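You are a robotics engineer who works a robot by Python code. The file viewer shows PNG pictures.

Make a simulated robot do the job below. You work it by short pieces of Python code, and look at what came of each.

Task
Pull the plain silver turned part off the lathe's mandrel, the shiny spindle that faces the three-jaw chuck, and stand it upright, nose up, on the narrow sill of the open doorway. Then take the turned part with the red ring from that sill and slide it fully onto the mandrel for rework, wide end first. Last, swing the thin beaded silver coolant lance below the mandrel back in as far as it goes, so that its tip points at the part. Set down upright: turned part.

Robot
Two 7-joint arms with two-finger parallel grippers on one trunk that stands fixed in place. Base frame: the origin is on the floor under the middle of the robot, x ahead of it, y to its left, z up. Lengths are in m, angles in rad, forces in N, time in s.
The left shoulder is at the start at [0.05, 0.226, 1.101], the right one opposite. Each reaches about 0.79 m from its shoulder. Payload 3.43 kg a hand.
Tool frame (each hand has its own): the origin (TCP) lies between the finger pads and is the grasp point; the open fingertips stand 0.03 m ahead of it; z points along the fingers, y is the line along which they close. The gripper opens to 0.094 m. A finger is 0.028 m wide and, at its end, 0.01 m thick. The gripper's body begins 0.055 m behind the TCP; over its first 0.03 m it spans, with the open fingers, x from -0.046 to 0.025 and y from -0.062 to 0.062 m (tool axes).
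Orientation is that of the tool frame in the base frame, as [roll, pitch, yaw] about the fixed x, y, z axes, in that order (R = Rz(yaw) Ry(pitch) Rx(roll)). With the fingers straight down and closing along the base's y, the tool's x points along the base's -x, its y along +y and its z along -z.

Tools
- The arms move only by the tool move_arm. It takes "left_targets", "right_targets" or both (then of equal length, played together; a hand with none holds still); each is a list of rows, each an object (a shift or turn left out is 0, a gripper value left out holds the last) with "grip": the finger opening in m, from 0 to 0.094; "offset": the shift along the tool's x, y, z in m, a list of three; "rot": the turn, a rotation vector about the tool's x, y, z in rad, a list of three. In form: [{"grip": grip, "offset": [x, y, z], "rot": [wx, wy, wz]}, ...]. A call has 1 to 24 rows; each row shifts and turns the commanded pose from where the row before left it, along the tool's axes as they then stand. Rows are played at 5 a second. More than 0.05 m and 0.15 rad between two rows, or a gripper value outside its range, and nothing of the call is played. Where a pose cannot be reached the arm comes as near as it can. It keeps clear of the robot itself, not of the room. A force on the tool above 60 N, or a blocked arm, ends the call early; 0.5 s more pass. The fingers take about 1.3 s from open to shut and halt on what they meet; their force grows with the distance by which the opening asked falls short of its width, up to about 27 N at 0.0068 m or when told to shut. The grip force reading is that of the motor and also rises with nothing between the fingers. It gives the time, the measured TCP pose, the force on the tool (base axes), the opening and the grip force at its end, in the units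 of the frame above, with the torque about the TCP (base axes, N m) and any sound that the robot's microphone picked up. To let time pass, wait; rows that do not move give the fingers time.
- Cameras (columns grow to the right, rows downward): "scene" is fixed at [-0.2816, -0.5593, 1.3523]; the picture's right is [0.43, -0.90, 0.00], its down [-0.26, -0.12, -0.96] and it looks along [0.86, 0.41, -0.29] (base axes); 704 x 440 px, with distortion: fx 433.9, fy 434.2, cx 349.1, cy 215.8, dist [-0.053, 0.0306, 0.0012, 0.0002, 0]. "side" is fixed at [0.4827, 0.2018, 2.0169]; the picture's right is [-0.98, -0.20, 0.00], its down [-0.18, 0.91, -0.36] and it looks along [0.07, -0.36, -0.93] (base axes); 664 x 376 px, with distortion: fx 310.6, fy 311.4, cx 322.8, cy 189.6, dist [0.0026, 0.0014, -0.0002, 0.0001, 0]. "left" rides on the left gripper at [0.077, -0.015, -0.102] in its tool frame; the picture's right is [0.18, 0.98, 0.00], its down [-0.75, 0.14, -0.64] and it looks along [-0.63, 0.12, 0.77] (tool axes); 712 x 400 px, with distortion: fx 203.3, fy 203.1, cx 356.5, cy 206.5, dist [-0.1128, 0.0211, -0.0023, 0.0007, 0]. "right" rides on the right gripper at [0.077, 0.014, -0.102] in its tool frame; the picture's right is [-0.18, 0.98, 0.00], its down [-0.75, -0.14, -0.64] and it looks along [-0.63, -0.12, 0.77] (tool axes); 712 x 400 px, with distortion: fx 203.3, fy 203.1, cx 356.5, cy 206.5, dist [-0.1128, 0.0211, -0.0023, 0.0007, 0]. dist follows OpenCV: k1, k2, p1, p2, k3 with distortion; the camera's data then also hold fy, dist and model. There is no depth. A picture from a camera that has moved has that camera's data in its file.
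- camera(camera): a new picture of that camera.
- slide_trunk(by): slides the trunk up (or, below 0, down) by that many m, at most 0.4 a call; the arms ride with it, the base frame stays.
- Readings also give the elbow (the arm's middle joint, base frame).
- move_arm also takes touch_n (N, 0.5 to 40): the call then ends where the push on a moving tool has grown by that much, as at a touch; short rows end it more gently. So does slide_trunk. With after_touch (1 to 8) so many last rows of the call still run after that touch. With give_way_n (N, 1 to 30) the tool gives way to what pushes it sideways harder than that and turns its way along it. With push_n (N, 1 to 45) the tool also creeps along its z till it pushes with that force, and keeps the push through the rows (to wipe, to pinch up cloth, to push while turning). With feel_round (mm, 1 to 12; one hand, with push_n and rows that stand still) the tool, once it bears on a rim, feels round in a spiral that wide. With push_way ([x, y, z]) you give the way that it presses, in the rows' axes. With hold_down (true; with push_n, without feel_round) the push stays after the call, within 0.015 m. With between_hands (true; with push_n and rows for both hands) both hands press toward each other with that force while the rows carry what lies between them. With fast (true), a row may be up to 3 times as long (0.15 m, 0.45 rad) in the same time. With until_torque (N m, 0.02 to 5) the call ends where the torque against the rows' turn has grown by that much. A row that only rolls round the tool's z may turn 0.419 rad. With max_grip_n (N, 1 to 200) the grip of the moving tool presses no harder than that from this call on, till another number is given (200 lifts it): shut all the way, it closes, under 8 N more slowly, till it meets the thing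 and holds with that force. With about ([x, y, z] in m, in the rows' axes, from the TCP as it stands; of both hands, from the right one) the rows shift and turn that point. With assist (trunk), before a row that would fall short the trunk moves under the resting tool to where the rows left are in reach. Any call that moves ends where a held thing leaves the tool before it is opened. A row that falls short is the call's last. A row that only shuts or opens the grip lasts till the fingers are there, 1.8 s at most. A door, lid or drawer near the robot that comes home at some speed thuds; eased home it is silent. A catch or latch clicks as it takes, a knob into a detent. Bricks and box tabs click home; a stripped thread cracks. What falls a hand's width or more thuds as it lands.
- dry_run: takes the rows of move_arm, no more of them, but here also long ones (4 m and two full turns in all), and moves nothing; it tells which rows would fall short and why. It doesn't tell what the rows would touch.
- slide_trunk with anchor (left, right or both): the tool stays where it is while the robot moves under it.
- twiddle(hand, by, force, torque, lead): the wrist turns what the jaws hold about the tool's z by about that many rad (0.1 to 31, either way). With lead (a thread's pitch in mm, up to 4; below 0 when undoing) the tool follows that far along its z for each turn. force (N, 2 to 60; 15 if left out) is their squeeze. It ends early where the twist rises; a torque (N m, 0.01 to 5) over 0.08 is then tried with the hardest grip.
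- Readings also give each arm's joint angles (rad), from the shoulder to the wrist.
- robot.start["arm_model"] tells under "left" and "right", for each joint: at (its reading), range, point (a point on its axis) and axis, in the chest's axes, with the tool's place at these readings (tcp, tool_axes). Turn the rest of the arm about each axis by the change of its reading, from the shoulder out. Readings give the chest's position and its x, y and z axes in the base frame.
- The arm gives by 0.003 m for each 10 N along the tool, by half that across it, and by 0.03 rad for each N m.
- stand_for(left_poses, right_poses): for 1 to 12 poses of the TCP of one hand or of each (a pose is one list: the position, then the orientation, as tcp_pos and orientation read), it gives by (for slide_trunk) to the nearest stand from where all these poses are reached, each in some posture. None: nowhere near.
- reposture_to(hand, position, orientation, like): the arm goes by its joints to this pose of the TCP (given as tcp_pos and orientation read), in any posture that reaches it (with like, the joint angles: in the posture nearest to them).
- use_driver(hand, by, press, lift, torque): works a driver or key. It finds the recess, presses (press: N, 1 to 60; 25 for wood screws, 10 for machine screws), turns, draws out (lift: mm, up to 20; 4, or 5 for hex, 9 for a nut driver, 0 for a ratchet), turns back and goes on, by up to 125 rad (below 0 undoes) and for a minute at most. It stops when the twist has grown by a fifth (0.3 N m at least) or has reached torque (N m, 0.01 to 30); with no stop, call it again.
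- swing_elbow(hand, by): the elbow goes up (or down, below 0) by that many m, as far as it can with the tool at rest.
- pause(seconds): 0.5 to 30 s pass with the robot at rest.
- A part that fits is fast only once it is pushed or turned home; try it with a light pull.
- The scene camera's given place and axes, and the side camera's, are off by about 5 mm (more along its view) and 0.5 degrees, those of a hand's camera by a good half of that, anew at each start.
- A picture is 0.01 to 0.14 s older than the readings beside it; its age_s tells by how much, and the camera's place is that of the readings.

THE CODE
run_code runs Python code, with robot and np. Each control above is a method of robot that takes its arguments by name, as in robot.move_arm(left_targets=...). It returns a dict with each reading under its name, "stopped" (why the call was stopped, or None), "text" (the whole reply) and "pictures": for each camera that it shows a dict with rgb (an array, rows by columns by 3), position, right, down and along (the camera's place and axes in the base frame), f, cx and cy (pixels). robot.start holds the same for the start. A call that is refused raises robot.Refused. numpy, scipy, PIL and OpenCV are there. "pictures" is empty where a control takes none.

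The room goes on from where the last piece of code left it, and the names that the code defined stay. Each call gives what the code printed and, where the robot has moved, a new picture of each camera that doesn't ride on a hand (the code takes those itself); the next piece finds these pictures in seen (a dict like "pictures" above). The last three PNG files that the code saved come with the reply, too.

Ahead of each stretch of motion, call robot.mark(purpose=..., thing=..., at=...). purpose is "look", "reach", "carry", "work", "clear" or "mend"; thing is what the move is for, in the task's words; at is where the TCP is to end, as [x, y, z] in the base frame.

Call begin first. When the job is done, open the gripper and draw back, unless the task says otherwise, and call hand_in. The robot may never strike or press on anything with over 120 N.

Request:
begin()

```text
The code runs in /workdir/runs/start0.
clock: 0.0
left_tcp_pos: [0.3459, 0.0148, 1.3311]
left_orientation: [-3.141, 0.003, 3.141]
left_wrist_force: [-0.2, -0.6, 0.4]
left_ft_torque: [-0.01, -0.04, -0.01]
left_width: 0.0939
left_grasp_force: 0.0
left_joint angles: [2.759, -0.009, -2.089, 0.901, 2.779, -2.011, 0.86]
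left_elbow: [0.1732, 0.2067, 1.3802]
right_tcp_pos: [0.2296, -0.2594, 1.2887]
right_orientation: [3.141, 0.0, -3.141]
right_wrist_force: [-0.3, -0.5, -0.6]
right_ft_torque: [-0.02, 0.03, -0.01]
right_width: 0.094
right_grasp_force: 0.1
right_joint angles: [0.168, 2.414, 0.698, 1.731, -0.452, 2.011, -2.447]
right_elbow: [0.0263, -0.4196, 1.3364]
trunk travel left (down, up): [-0.129, 0.138]
chest position: [-0.0003, -0.0004, 1.1023]
chest axes: [[1.0, -0.0002, 0.0], [0.0002, 1.0, 0.0], [0.0, 0.0, 1.0]]
at 0 s; pictures: scene, side
```

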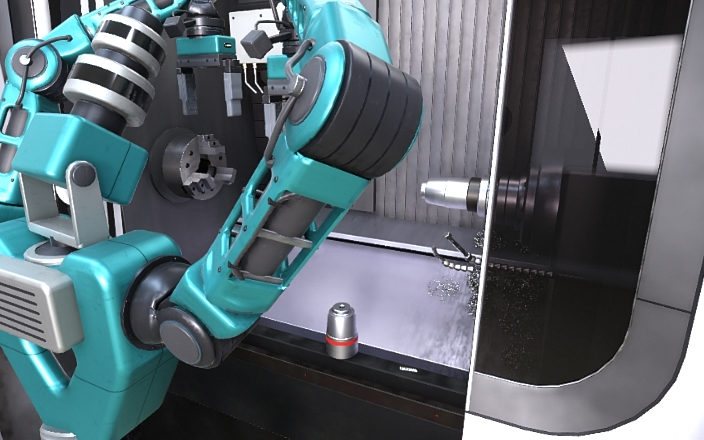

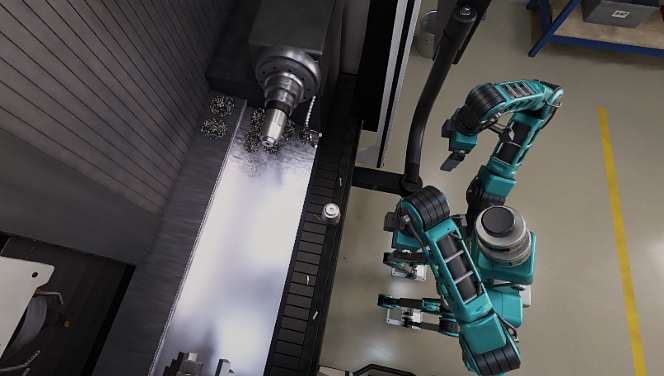

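```python
from PIL import Image
import cv2
print(robot.start.keys())
print(robot.start['arm_model'])
P={}
for c in ['scene','side','left','right']:
    r=robot.camera(camera=c)
    P[c]=r['pictures'][c]
    print(c,{k:v for k,v in P[c].items() if k!='rgb'})
def save(img,name,box=None,s=1):
    im=Image.fromarray(np.asarray(img).astype(np.uint8))
    if box: im=im.crop(box)
    im=im.resize((int(im.width*s),int(im.height*s)),Image.LANCZOS)
    im.save(name)
save(P['scene']['rgb'],'a.png',(300,150,580,400),4)
save(P['side']['rgb'],'b.png',(220,30,400,250),5)
save(np.vstack([P['left']['rgb'],P['right']['rgb']]),'c.png',None,1.5)
```

```text
dict_keys(['stopped', 'text', 'clock', 'left_tcp_pos', 'left_orientation', 'left_wrist_force', 'left_ft_torque', 'left_width', 'left_grasp_force', 'left_joint angles', 'left_elbow', 'right_tcp_pos', 'right_orientation', 'right_wrist_force', 'right_ft_torque', 'right_width', 'right_grasp_force', 'right_joint angles', 'right_elbow', 'trunk travel left (down, up)', 'chest position', 'chest axes', 'pictures', 'arm_model'])
{'left': {'at': [2.75884, -0.00803, -2.08933, 0.89989, 2.77926, -2.0101, 0.86045], 'range': [[-1.15192, 2.96706], [-0.40143, 2.56563], [-2.56563, 2.56563], [0.03491, 2.51327], [-2.86234, 2.86234], [-2.00713, 2.00713], [-3.00197, 3.00197]], 'point': [[0.05, 0.1612, 0.0], [0.05, 0.2256, 0.0], [0.084, 0.2249, 0.0845], [0.1726, 0.2058, 0.278], [0.2283, 0.152, 0.335], [0.3463, 0.015, 0.4203], [0.3463, 0.0149, 0.3653]], 'axis': [[0.0, -1.0, 0.0], [-0.9277, 0.0, 0.3734], [-0.3734, 0.0081, -0.9276], [0.8072, 0.4955, -0.3206], [-0.5902, 0.6854, -0.4266], [-0.7578, -0.6525, 0.0001], [-0.0009, 0.0012, 1.0]], 'slides': [False, False, False, False, False, False, False], 'tcp': [0.3464, 0.0147, 0.2303], 'tool_axes': [[-1.0, -0.0004, -0.0009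], [-0.0004, 1.0, -0.0012], [0.0009, -0.0012, -1.0]]}, 'right': {'at': [0.16773, 2.41327, 0.69778, 1.73067, -0.45221, 2.00992, -2.44625], 'range': [[-1.15192, 2.96706], [-0.40143, 2.56563], [-2.56563, 2.56563], [0.03491, 2.51327], [-2.86234, 2.86234], [-2.00713, 2.00713], [-3.00197, 3.00197]], 'point': [[0.05, -0.1612, 0.0], [0.05, -0.2256, 0.0], [0.0386, -0.2863, 0.0671], [0.0258, -0.4183, 0.2345], [0.0909, -0.3754, 0.2908], [0.2299, -0.2595, 0.3759], [0.2299, -0.2595, 0.3209]], 'axis': [[0.0, -1.0, 0.0], [-0.986, 0.0, -0.167], [-0.1246, -0.6656, 0.7358], [-0.7187, 0.5718, 0.3955], [0.6951, 0.5794, 0.4255], [-0.6403, 0.7681, 0.0001], [0.0002, 0.0004, -1.0]], 'slides': [False, False, False, False, False, False, False], 'tcp': [0.2299, -0.2595, 0.1859], 'tool_axes': [[-1.0, 0.0004, -0.0002], [0.0004, 1.0, 0.0004], [0.0002, 0.0004, -1.0]]}}
scene {'position': array([-0.2816, -0.5593,  1.3523]), 'right': array([ 0.4306, -0.9026,  0.    ]), 'down': array([-0.2584, -0.1233, -0.9581]), 'along': array([ 0.8648,  0.4125, -0.2863]), 'f': 433.9, 'cx': 349.1, 'cy': 215.8, 'fy': 434.2, 'dist': array([-0.053 ,  0.0306,  0.0012,  0.0002,  0.    ]), 'model': 'radial', 'age_s': 0.035}
side {'position': array([0.4827, 0.2018, 2.0169]), 'right': array([-0.9801, -0.1984,  0.    ]), 'down': array([-0.1847,  0.9125, -0.365 ]), 'along': array([ 0.0724, -0.3577, -0.931 ]), 'f': 310.6, 'cx': 322.8, 'cy': 189.6, 'fy': 311.4, 'dist': array([ 0.0026,  0.0014, -0.0002,  0.0001,  0.    ]), 'model': 'radial', 'age_s': 0.03}
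left {'position': array([ 2.7000e-01, -1.0000e-03,  1.4339e+00]), 'right': array([-1.860e-01,  9.826e-01, -6.000e-04]), 'down': array([0.7524, 0.1428, 0.6431]), 'along': array([ 0.632 ,  0.1192, -0.7658]), 'f': 203.3, 'cx': 356.5, 'cy': 206.5, 'fy': 203.1, 'dist': array([-0.1128,  0.0211, -0.0023,  0.0007,  0.    ]), 'model': 'radial', 'age_s': 0.039}
right {'position': array([ 0.1515, -0.2446,  1.3883]), 'right': array([0.184 , 0.9829, 0.0012]), 'down': array([ 0.7537, -0.1419,  0.6417]), 'along': array([ 0.631 , -0.1172, -0.7669]), 'f': 203.3, 'cx': 356.5, 'cy': 206.5, 'fy': 203.1, 'dist': array([-0.1128,  0.0211, -0.0023,  0.0007,  0.    ]), 'model': 'radial', 'age_s': 0.03}
at 0 s; pictures: a.png, b.png, c.png
```

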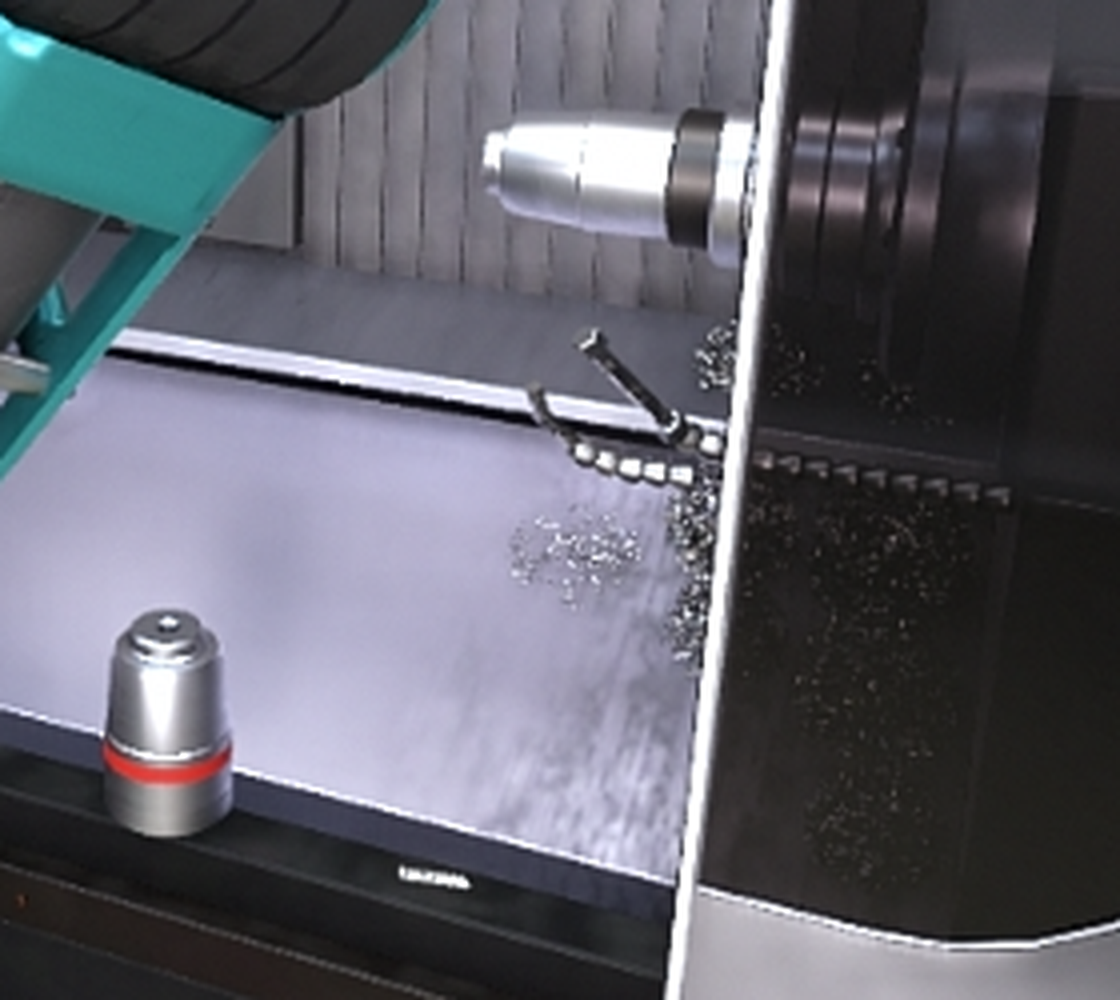

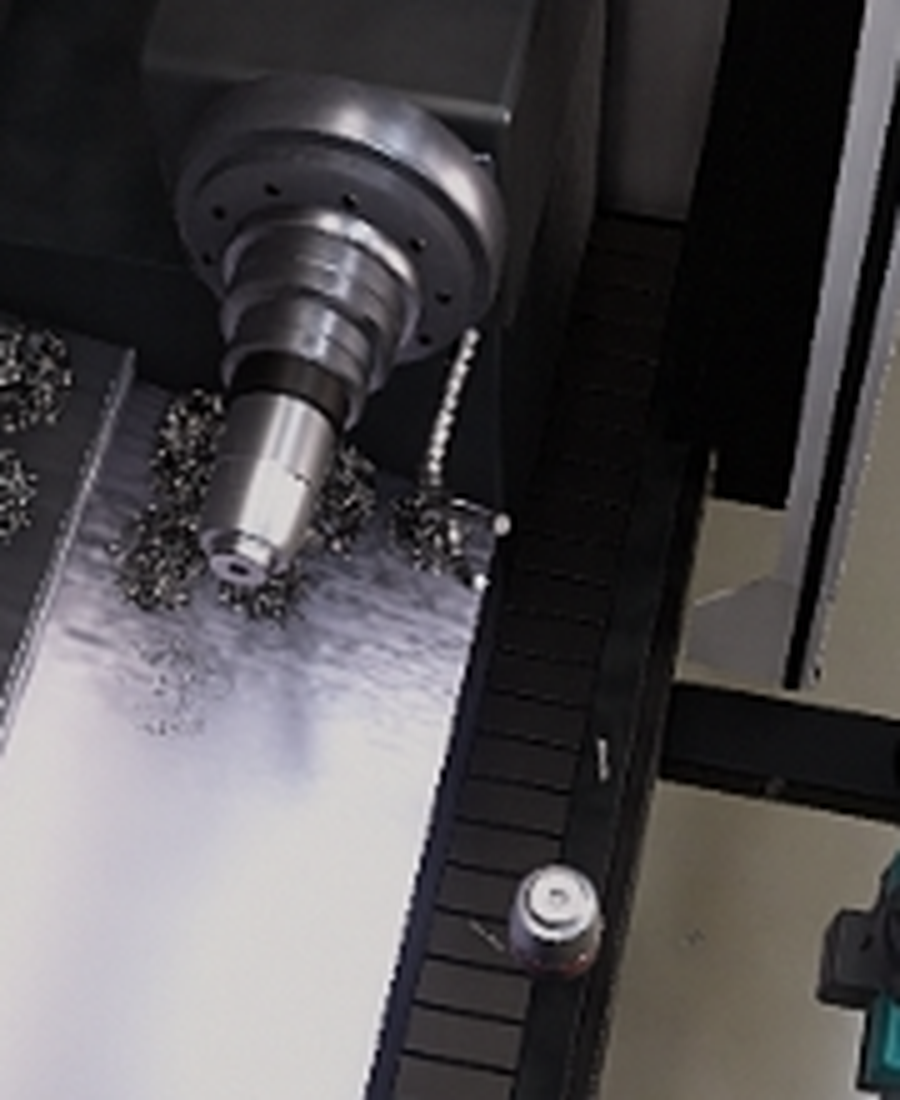

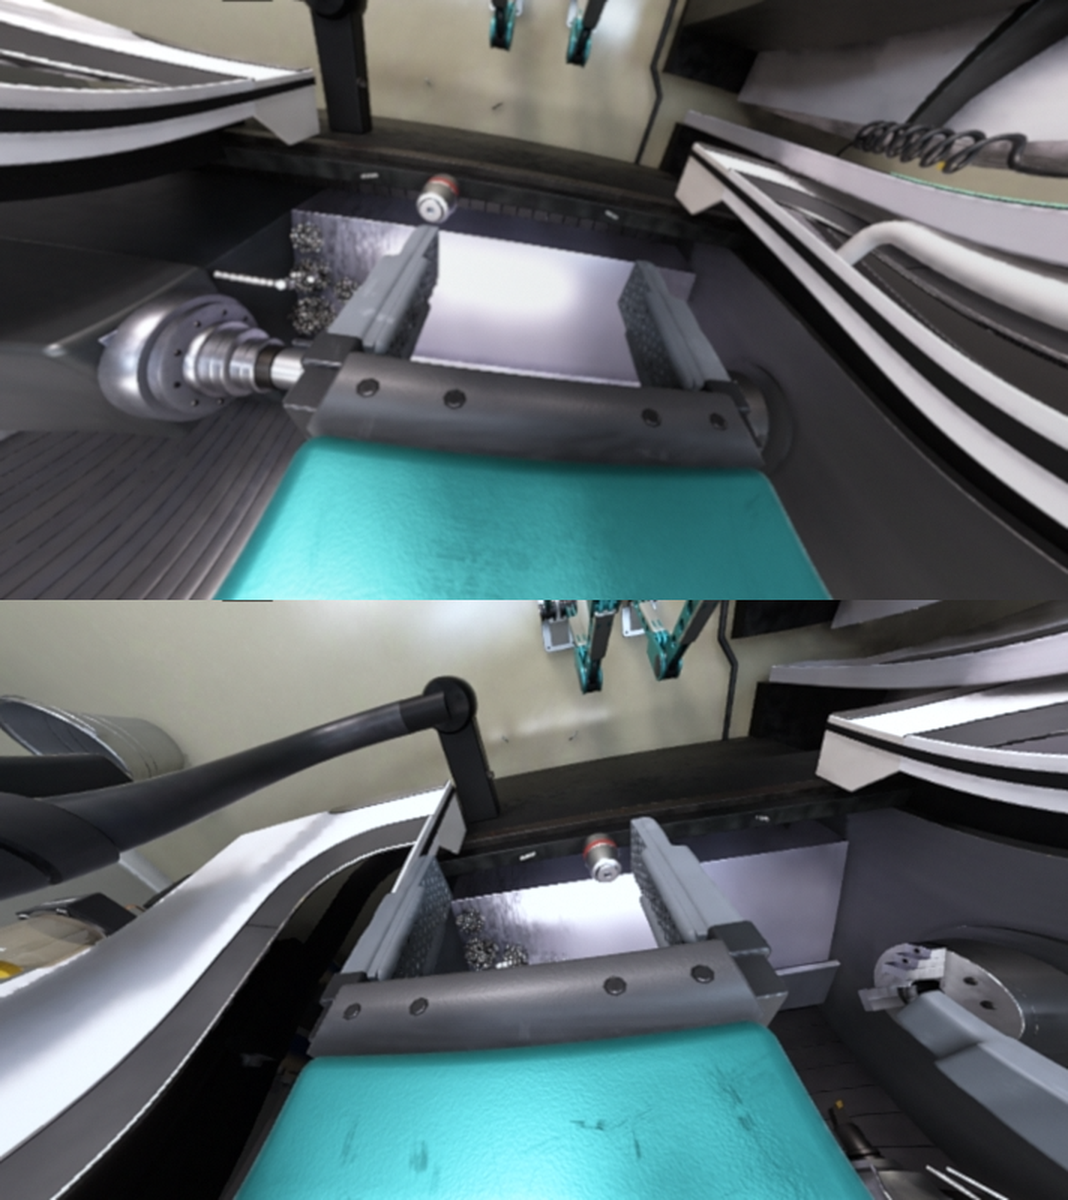

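```python
from scipy.spatial.transform import Rotation as Rot
from PIL import ImageDraw
np.set_printoptions(precision=4,suppress=True)
def Kof(p): return np.array([[p['f'],0,p['cx']],[0,p.get('fy',p['f']),p['cy']],[0,0,1.]])
def ray(p,uv):
    n=cv2.undistortPointsIter(np.array([[uv]],float),Kof(p),np.array(p['dist'],float),None,None,(cv2.TERM_CRITERIA_COUNT|cv2.TERM_CRITERIA_EPS,100,1e-9))[0,0]
    d=n[0]*np.array(p['right'])+n[1]*np.array(p['down'])+np.array(p['along'])
    return np.array(p['position'],float),d/np.linalg.norm(d)
def proj(p,X):
    X=np.atleast_2d(X)-np.array(p['position'])
    C=np.stack([X@np.array(p['right']),X@np.array(p['down']),X@np.array(p['along'])],1)
    uv,_=cv2.projectPoints(C.astype(float),np.zeros(3),np.zeros(3),Kof(p),np.array(p['dist'],float))
    return uv[:,0]
def tri(obs):
    A=np.zeros((3,3));b=np.zeros(3);R=[]
    for p,uv in obs:
        o,d=ray(p,uv);M=np.eye(3)-np.outer(d,d);A+=M;b+=M@o;R.append((o,d))
    X=np.linalg.solve(A,b)
    return X,[round(float(np.linalg.norm(np.cross(X-o,d))),4) for o,d in R]
def hit(p,uv,ax,val):
    o,d=ray(p,uv);return o+d*(val-o[ax])/d[ax]
def crop(p,name,box,s,pts=None,grid=10,gamma=1.0):
    img=np.asarray(p['rgb']).astype(float)
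    img=(255*(img/255)**gamma).astype(np.uint8)
    im=Image.fromarray(img).crop(box)
    im=im.resize((im.width*s,im.height*s),Image.BICUBIC)
    d=ImageDraw.Draw(im)
    T=lambda u,v:((u+0.5-box[0])*s,(v+0.5-box[1])*s)
    if grid:
        for u in range((box[0]//grid+1)*grid,box[2],grid):
            x,_=T(u,0); d.line([(x,0),(x,8)],fill=(255,255,0)); d.text((x-8,9),str(u),fill=(255,255,0))
            for v in range((box[1]//grid+1)*grid,box[3],grid):
                _,y=T(0,v); d.point([(x,y),(x+1,y),(x,y+1),(x-1,y),(x,y-1)],fill=(0,255,0))
        for v in range((box[1]//grid+1)*grid,box[3],grid):
            _,y=T(0,v); d.line([(0,y),(8,y)],fill=(255,255,0)); d.text((10,y-5),str(v),fill=(255,255,0))
    if pts is not None:
        for u,v in proj(p,pts):
            x,y=T(u,v); d.ellipse([x-1.2,y-1.2,x+1.2,y+1.2],fill=(255,0,255))
    if name: im.save(name)
    return im
def cat(ims,name):
    W=sum(i.width for i in ims);H=max(i.height for i in ims)
    o=Image.new('RGB',(W,H));x=0
    for i in ims:o.paste(i,(x,0));x+=i.width
    o.save(name)
cat([crop(P['scene'],None,(315,290,370,370),10),crop(P['side'],None,(310,190,355,235),12)],'a.png')
cat([crop(P['scene'],None,(410,160,510,230),9),crop(P['side'],None,(250,85,310,160),9)],'b.png')
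cat([crop(P['left'],None,(265,105,320,160),12),crop(P['right'],None,(375,145,430,200),12)],'c.png')
```

```text
at 0 s; pictures: a.png, b.png, c.png
```

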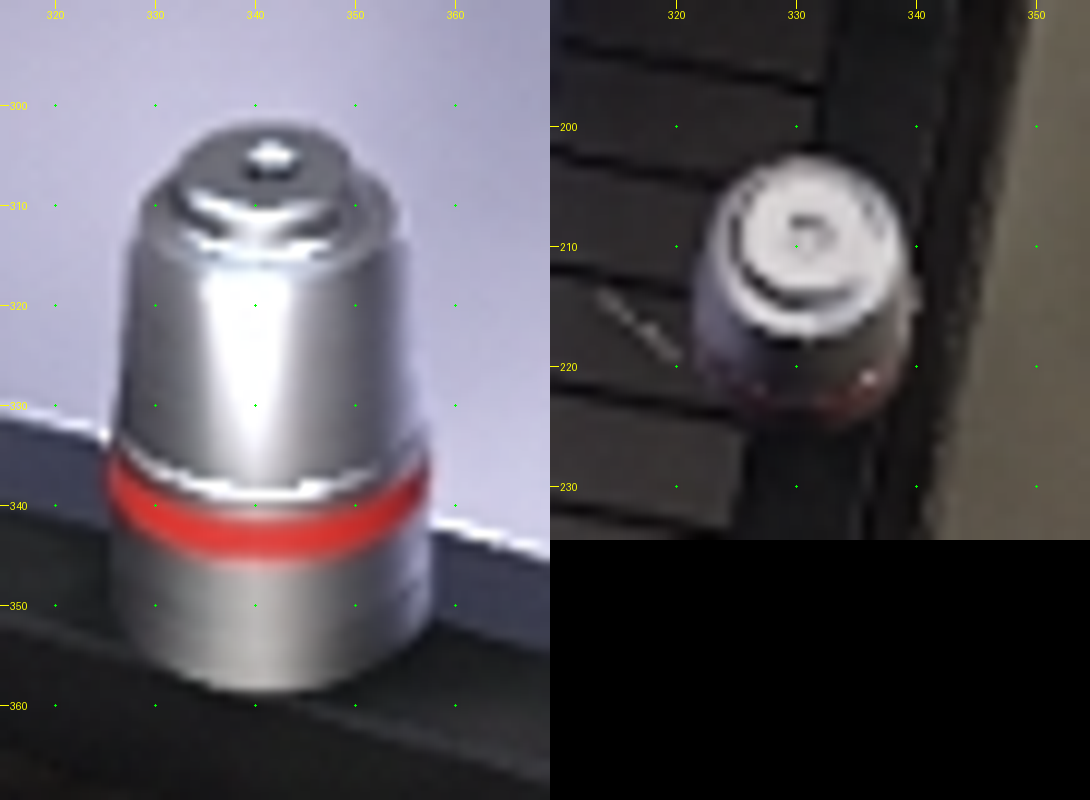

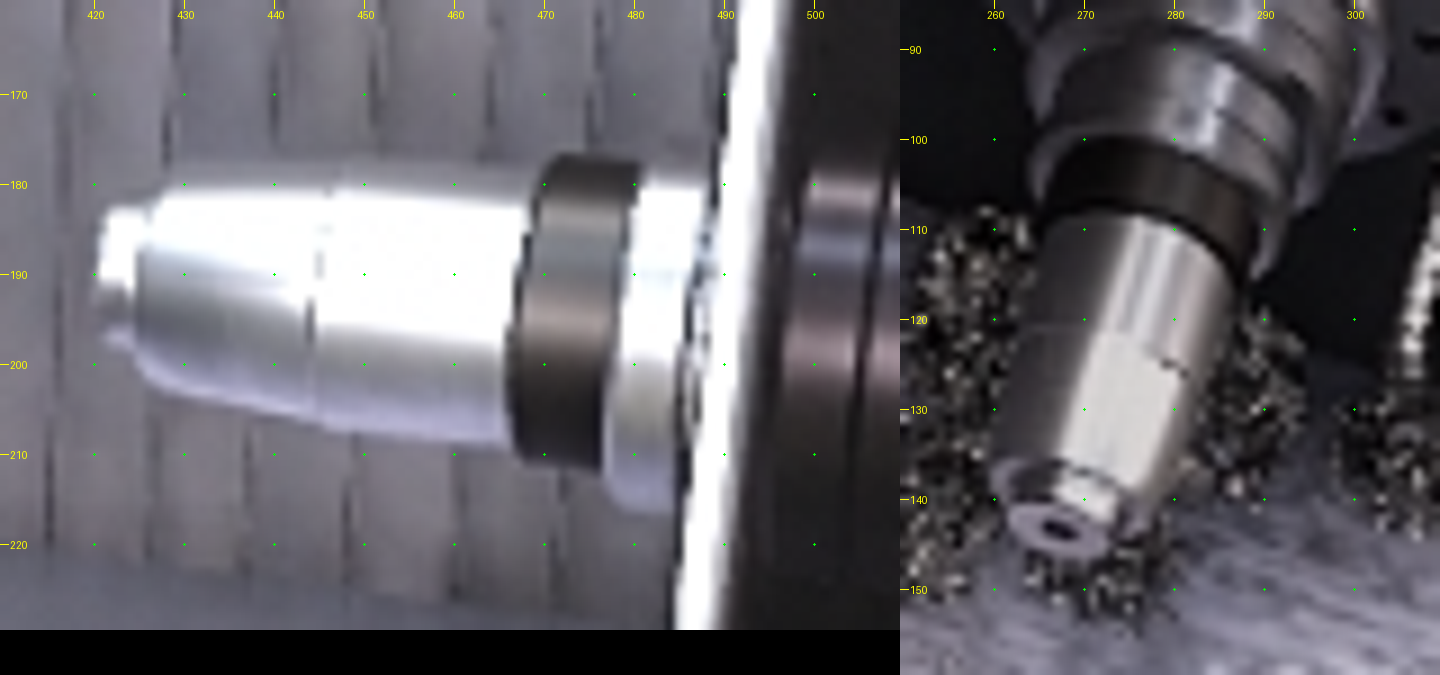

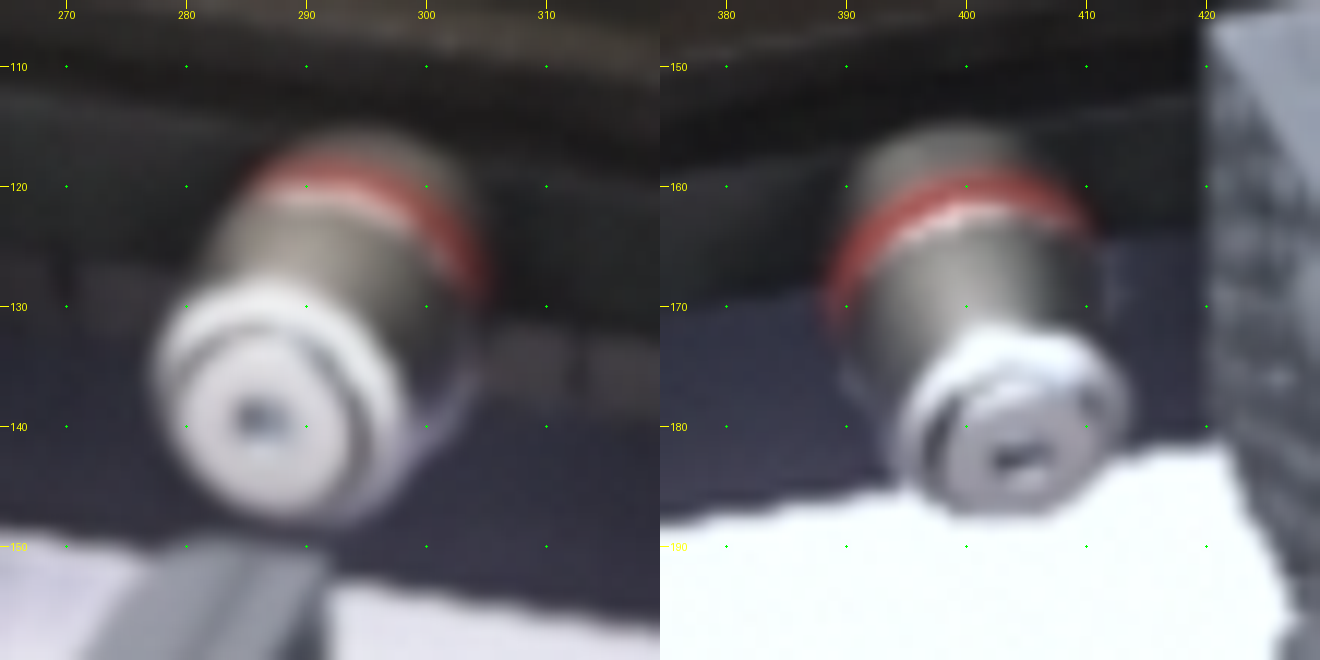

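```python
S,D,L0,R0=P['scene'],P['side'],P['left'],P['right']
obs=[(S,(341.3,305.5)),(D,(331,208.7)),(L0,(286.3,139.5)),(R0,(404.8,182.8))]
print(tri(obs)); print(tri(obs[2:])); print(tri(obs[:2]))
print('mandrel nose',tri([(S,(421.5,190)),(D,(267,143.2))]))
cat([crop(S,None,(425,222,560,285),10,gamma=0.7)],'a.png')
cat([crop(D,None,(290,85,335,160),12,gamma=0.6),crop(L0,None,(135,150,215,215),11,gamma=0.7)],'b.png')
crop(L0,'c.png',(50,170,230,300),7,gamma=0.8)
```

```text
(array([ 0.5213, -0.1614,  0.8688]), [0.0045, 0.0072, 0.0038, 0.0065])
(array([ 0.5262, -0.1612,  0.8572]), [0.0043, 0.0043])
(array([ 0.5218, -0.1621,  0.8713]), [0.0056, 0.0056])
mandrel nose (array([ 0.767 , -0.2687,  1.1037]), [0.0063, 0.0063])
at 0 s; pictures: a.png, b.png, c.png
```

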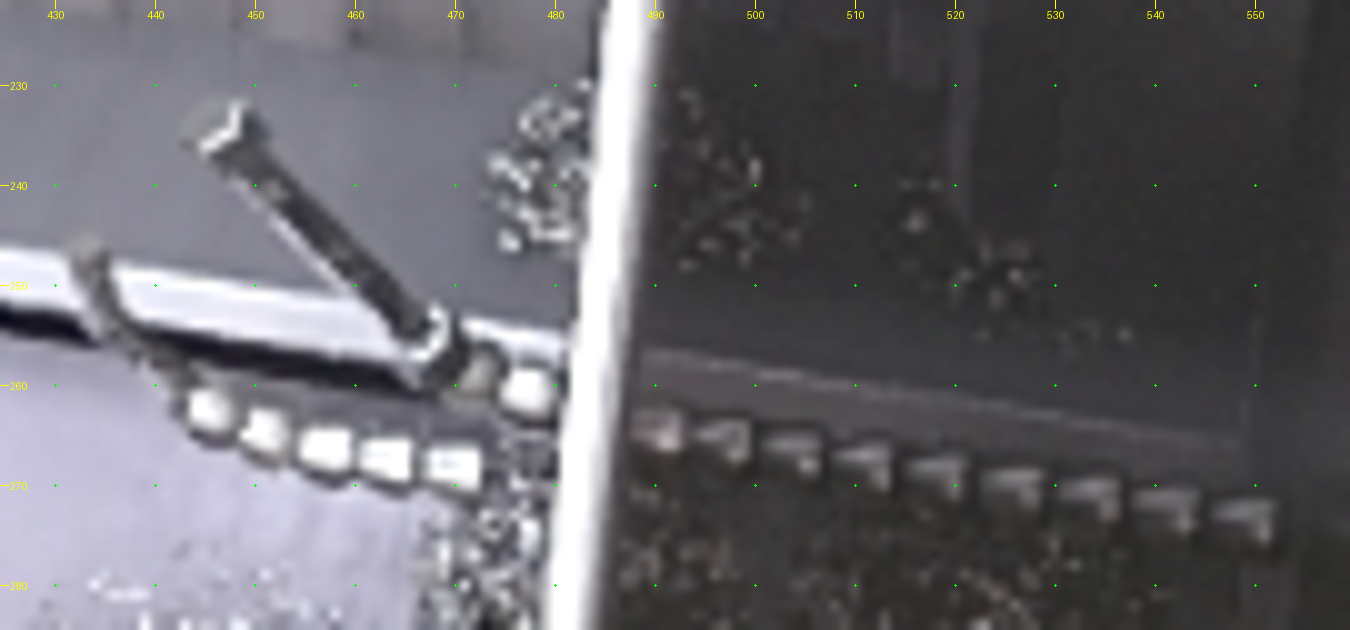

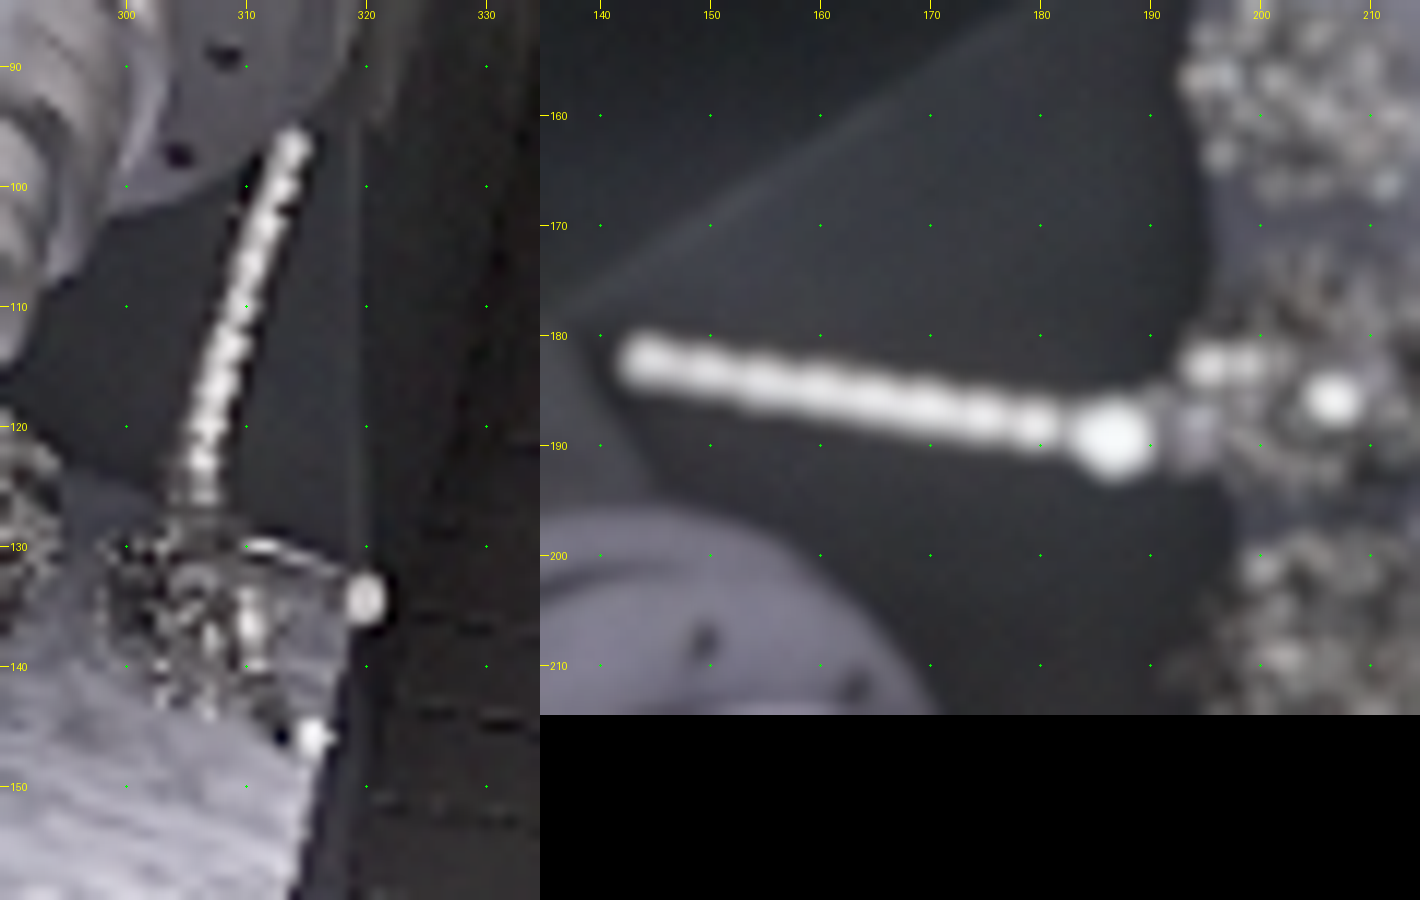

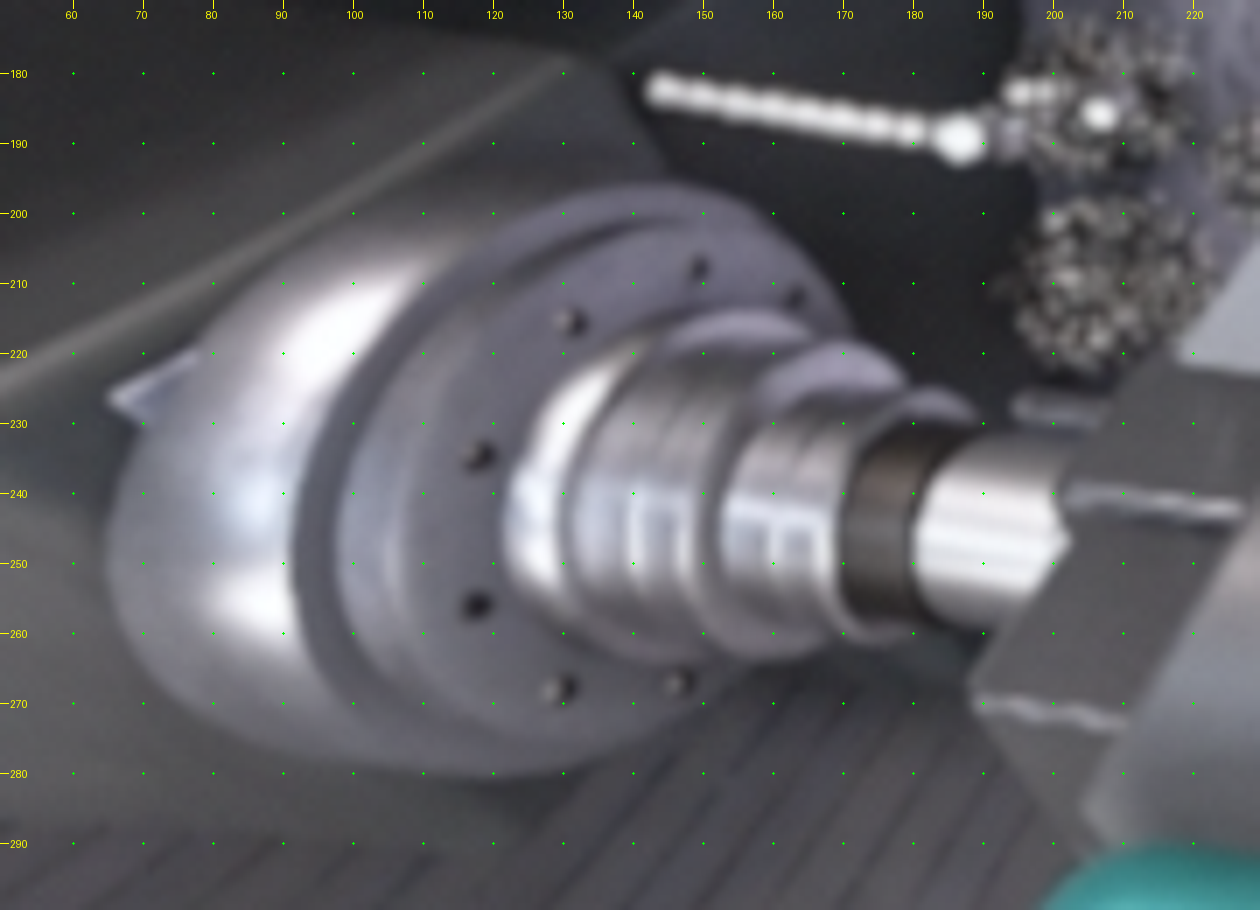

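```python
F={'lance_root':[(S,(550,273.5)),(D,(314,96)),(L0,(143,182))],
'tipA':[(S,(446.5,233.5)),(D,(320,134.5)),(L0,(186.7,189.5))],
'tipB':[(S,(433,246.5)),(D,(315.5,146)),(L0,(206.7,186))],
'elbowA':[(S,(468,256.5)),(D,(307.5,128.5)),(L0,(193,189))],
'rootB':[(S,(471,268.3)),(D,(310.3,135.5)),(L0,(195,183))]}
for k,v in F.items(): print(k,tri(v))
crop(S,'a.png',(0,0,704,440),2,grid=50,gamma=0.6)
crop(D,'b.png',(0,0,664,376),2,grid=50,gamma=0.55)
im1=crop(L0,None,(0,0,712,400),2,grid=50,gamma=0.6);im2=crop(R0,None,(0,0,712,400),2,grid=50,gamma=0.6)
Image.fromarray(np.vstack([np.array(im1),np.array(im2)])).save('c.png')
```

```text
lance_root (array([ 0.6801, -0.5879,  0.97  ]), [0.0058, 0.0067, 0.0017])
tipA (array([ 0.6104, -0.37  ,  1.05  ]), [0.0035, 0.0048, 0.003])
tipB (array([ 0.6209, -0.3408,  1.0124]), [0.0048, 0.0055, 0.0026])
elbowA (array([ 0.6676, -0.4157,  0.9848]), [0.0085, 0.0132, 0.005])
rootB (array([ 0.6604, -0.4184,  0.9572]), [0.0019, 0.002, 0.0033])
at 0 s; pictures: a.png, b.png, c.png
```

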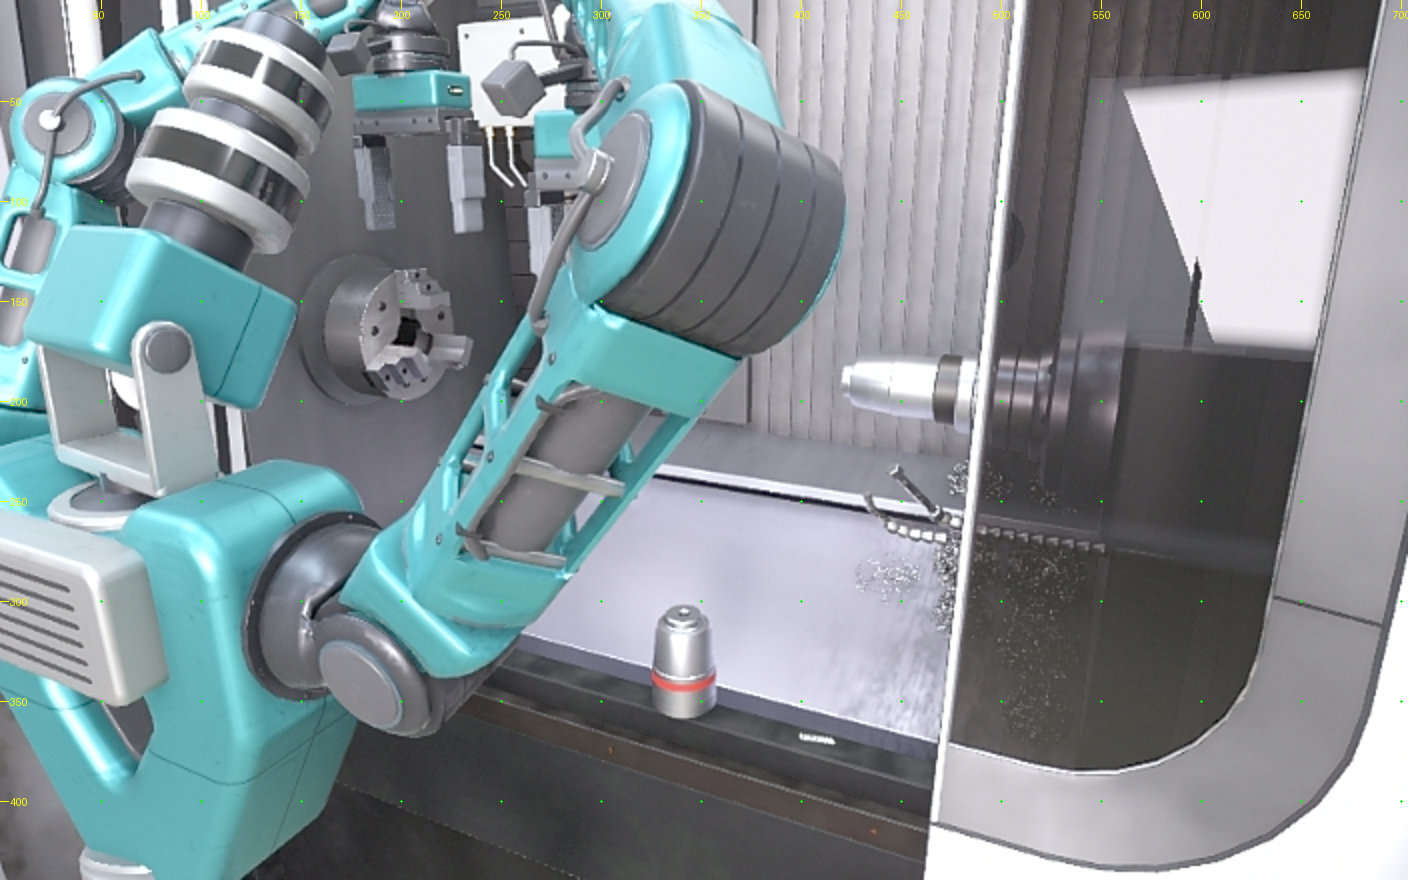

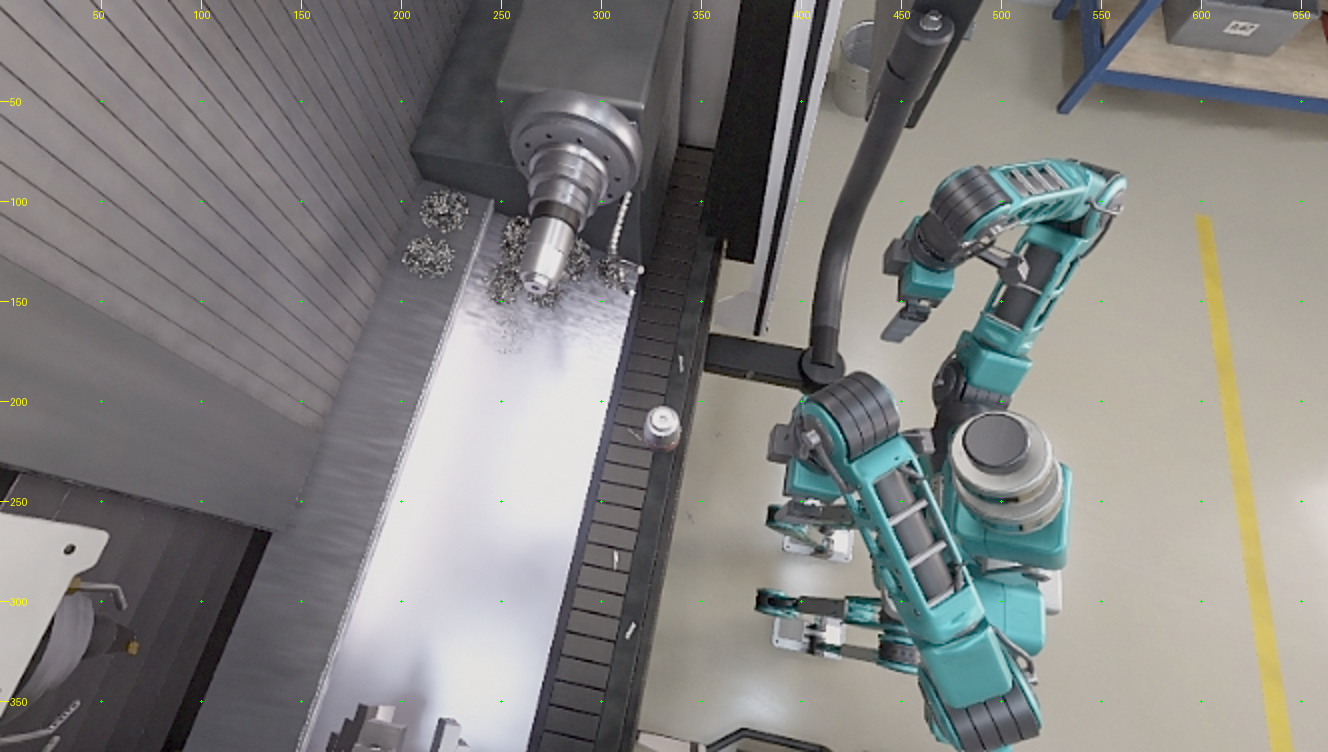

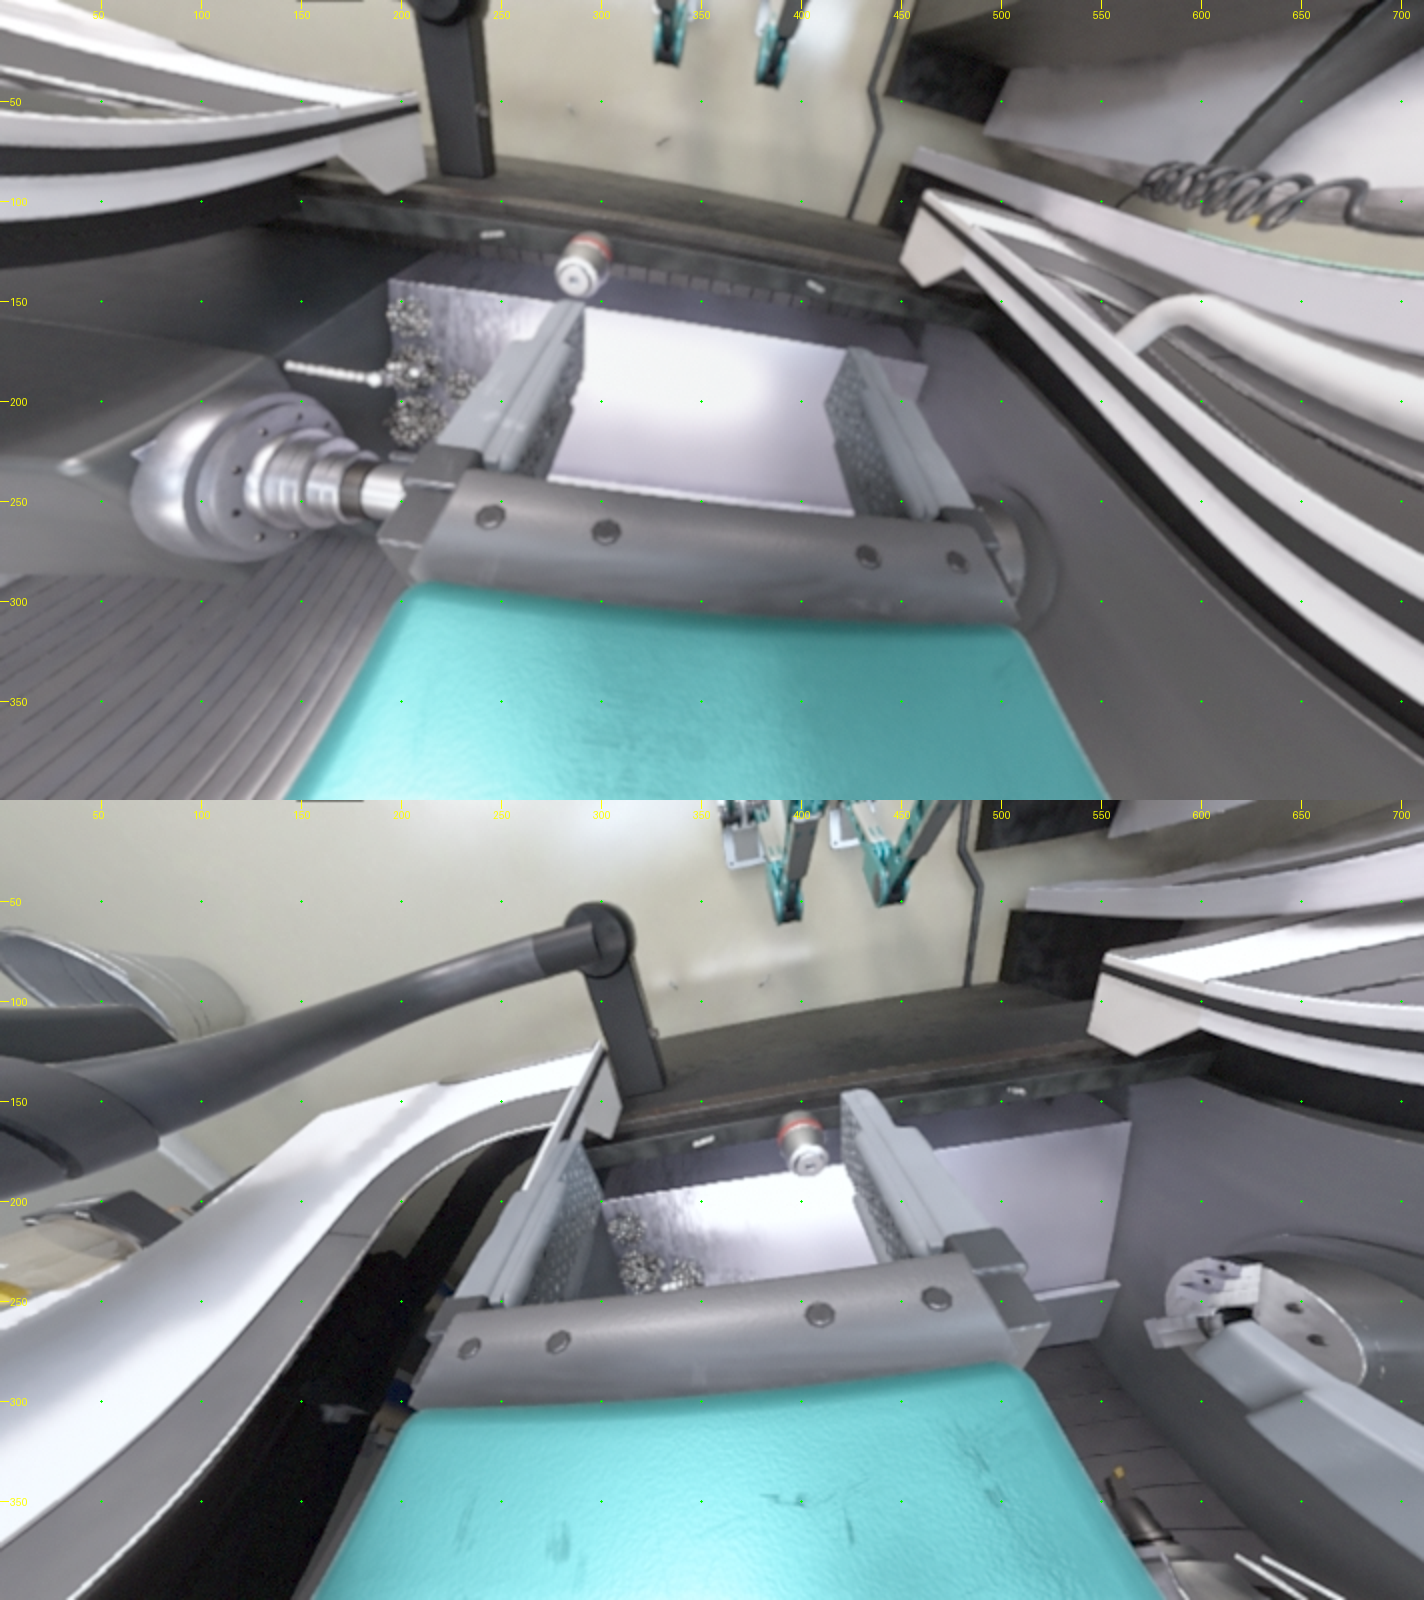

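```python
crop(S,'a.png',(230,310,480,440),6,gamma=0.45)
cat([crop(D,None,(305,140,400,260),7,gamma=0.45),crop(D,None,(270,256,365,376),7,gamma=0.45)],'b.png')
im1=crop(L0,None,(140,40,500,180),4,grid=20,gamma=0.45);im2=crop(R0,None,(270,70,630,210),4,grid=20,gamma=0.45)
Image.fromarray(np.vstack([np.array(im1),np.array(im2)])).save('c.png')
```

```text
at 0 s; pictures: a.png, b.png, c.png
```

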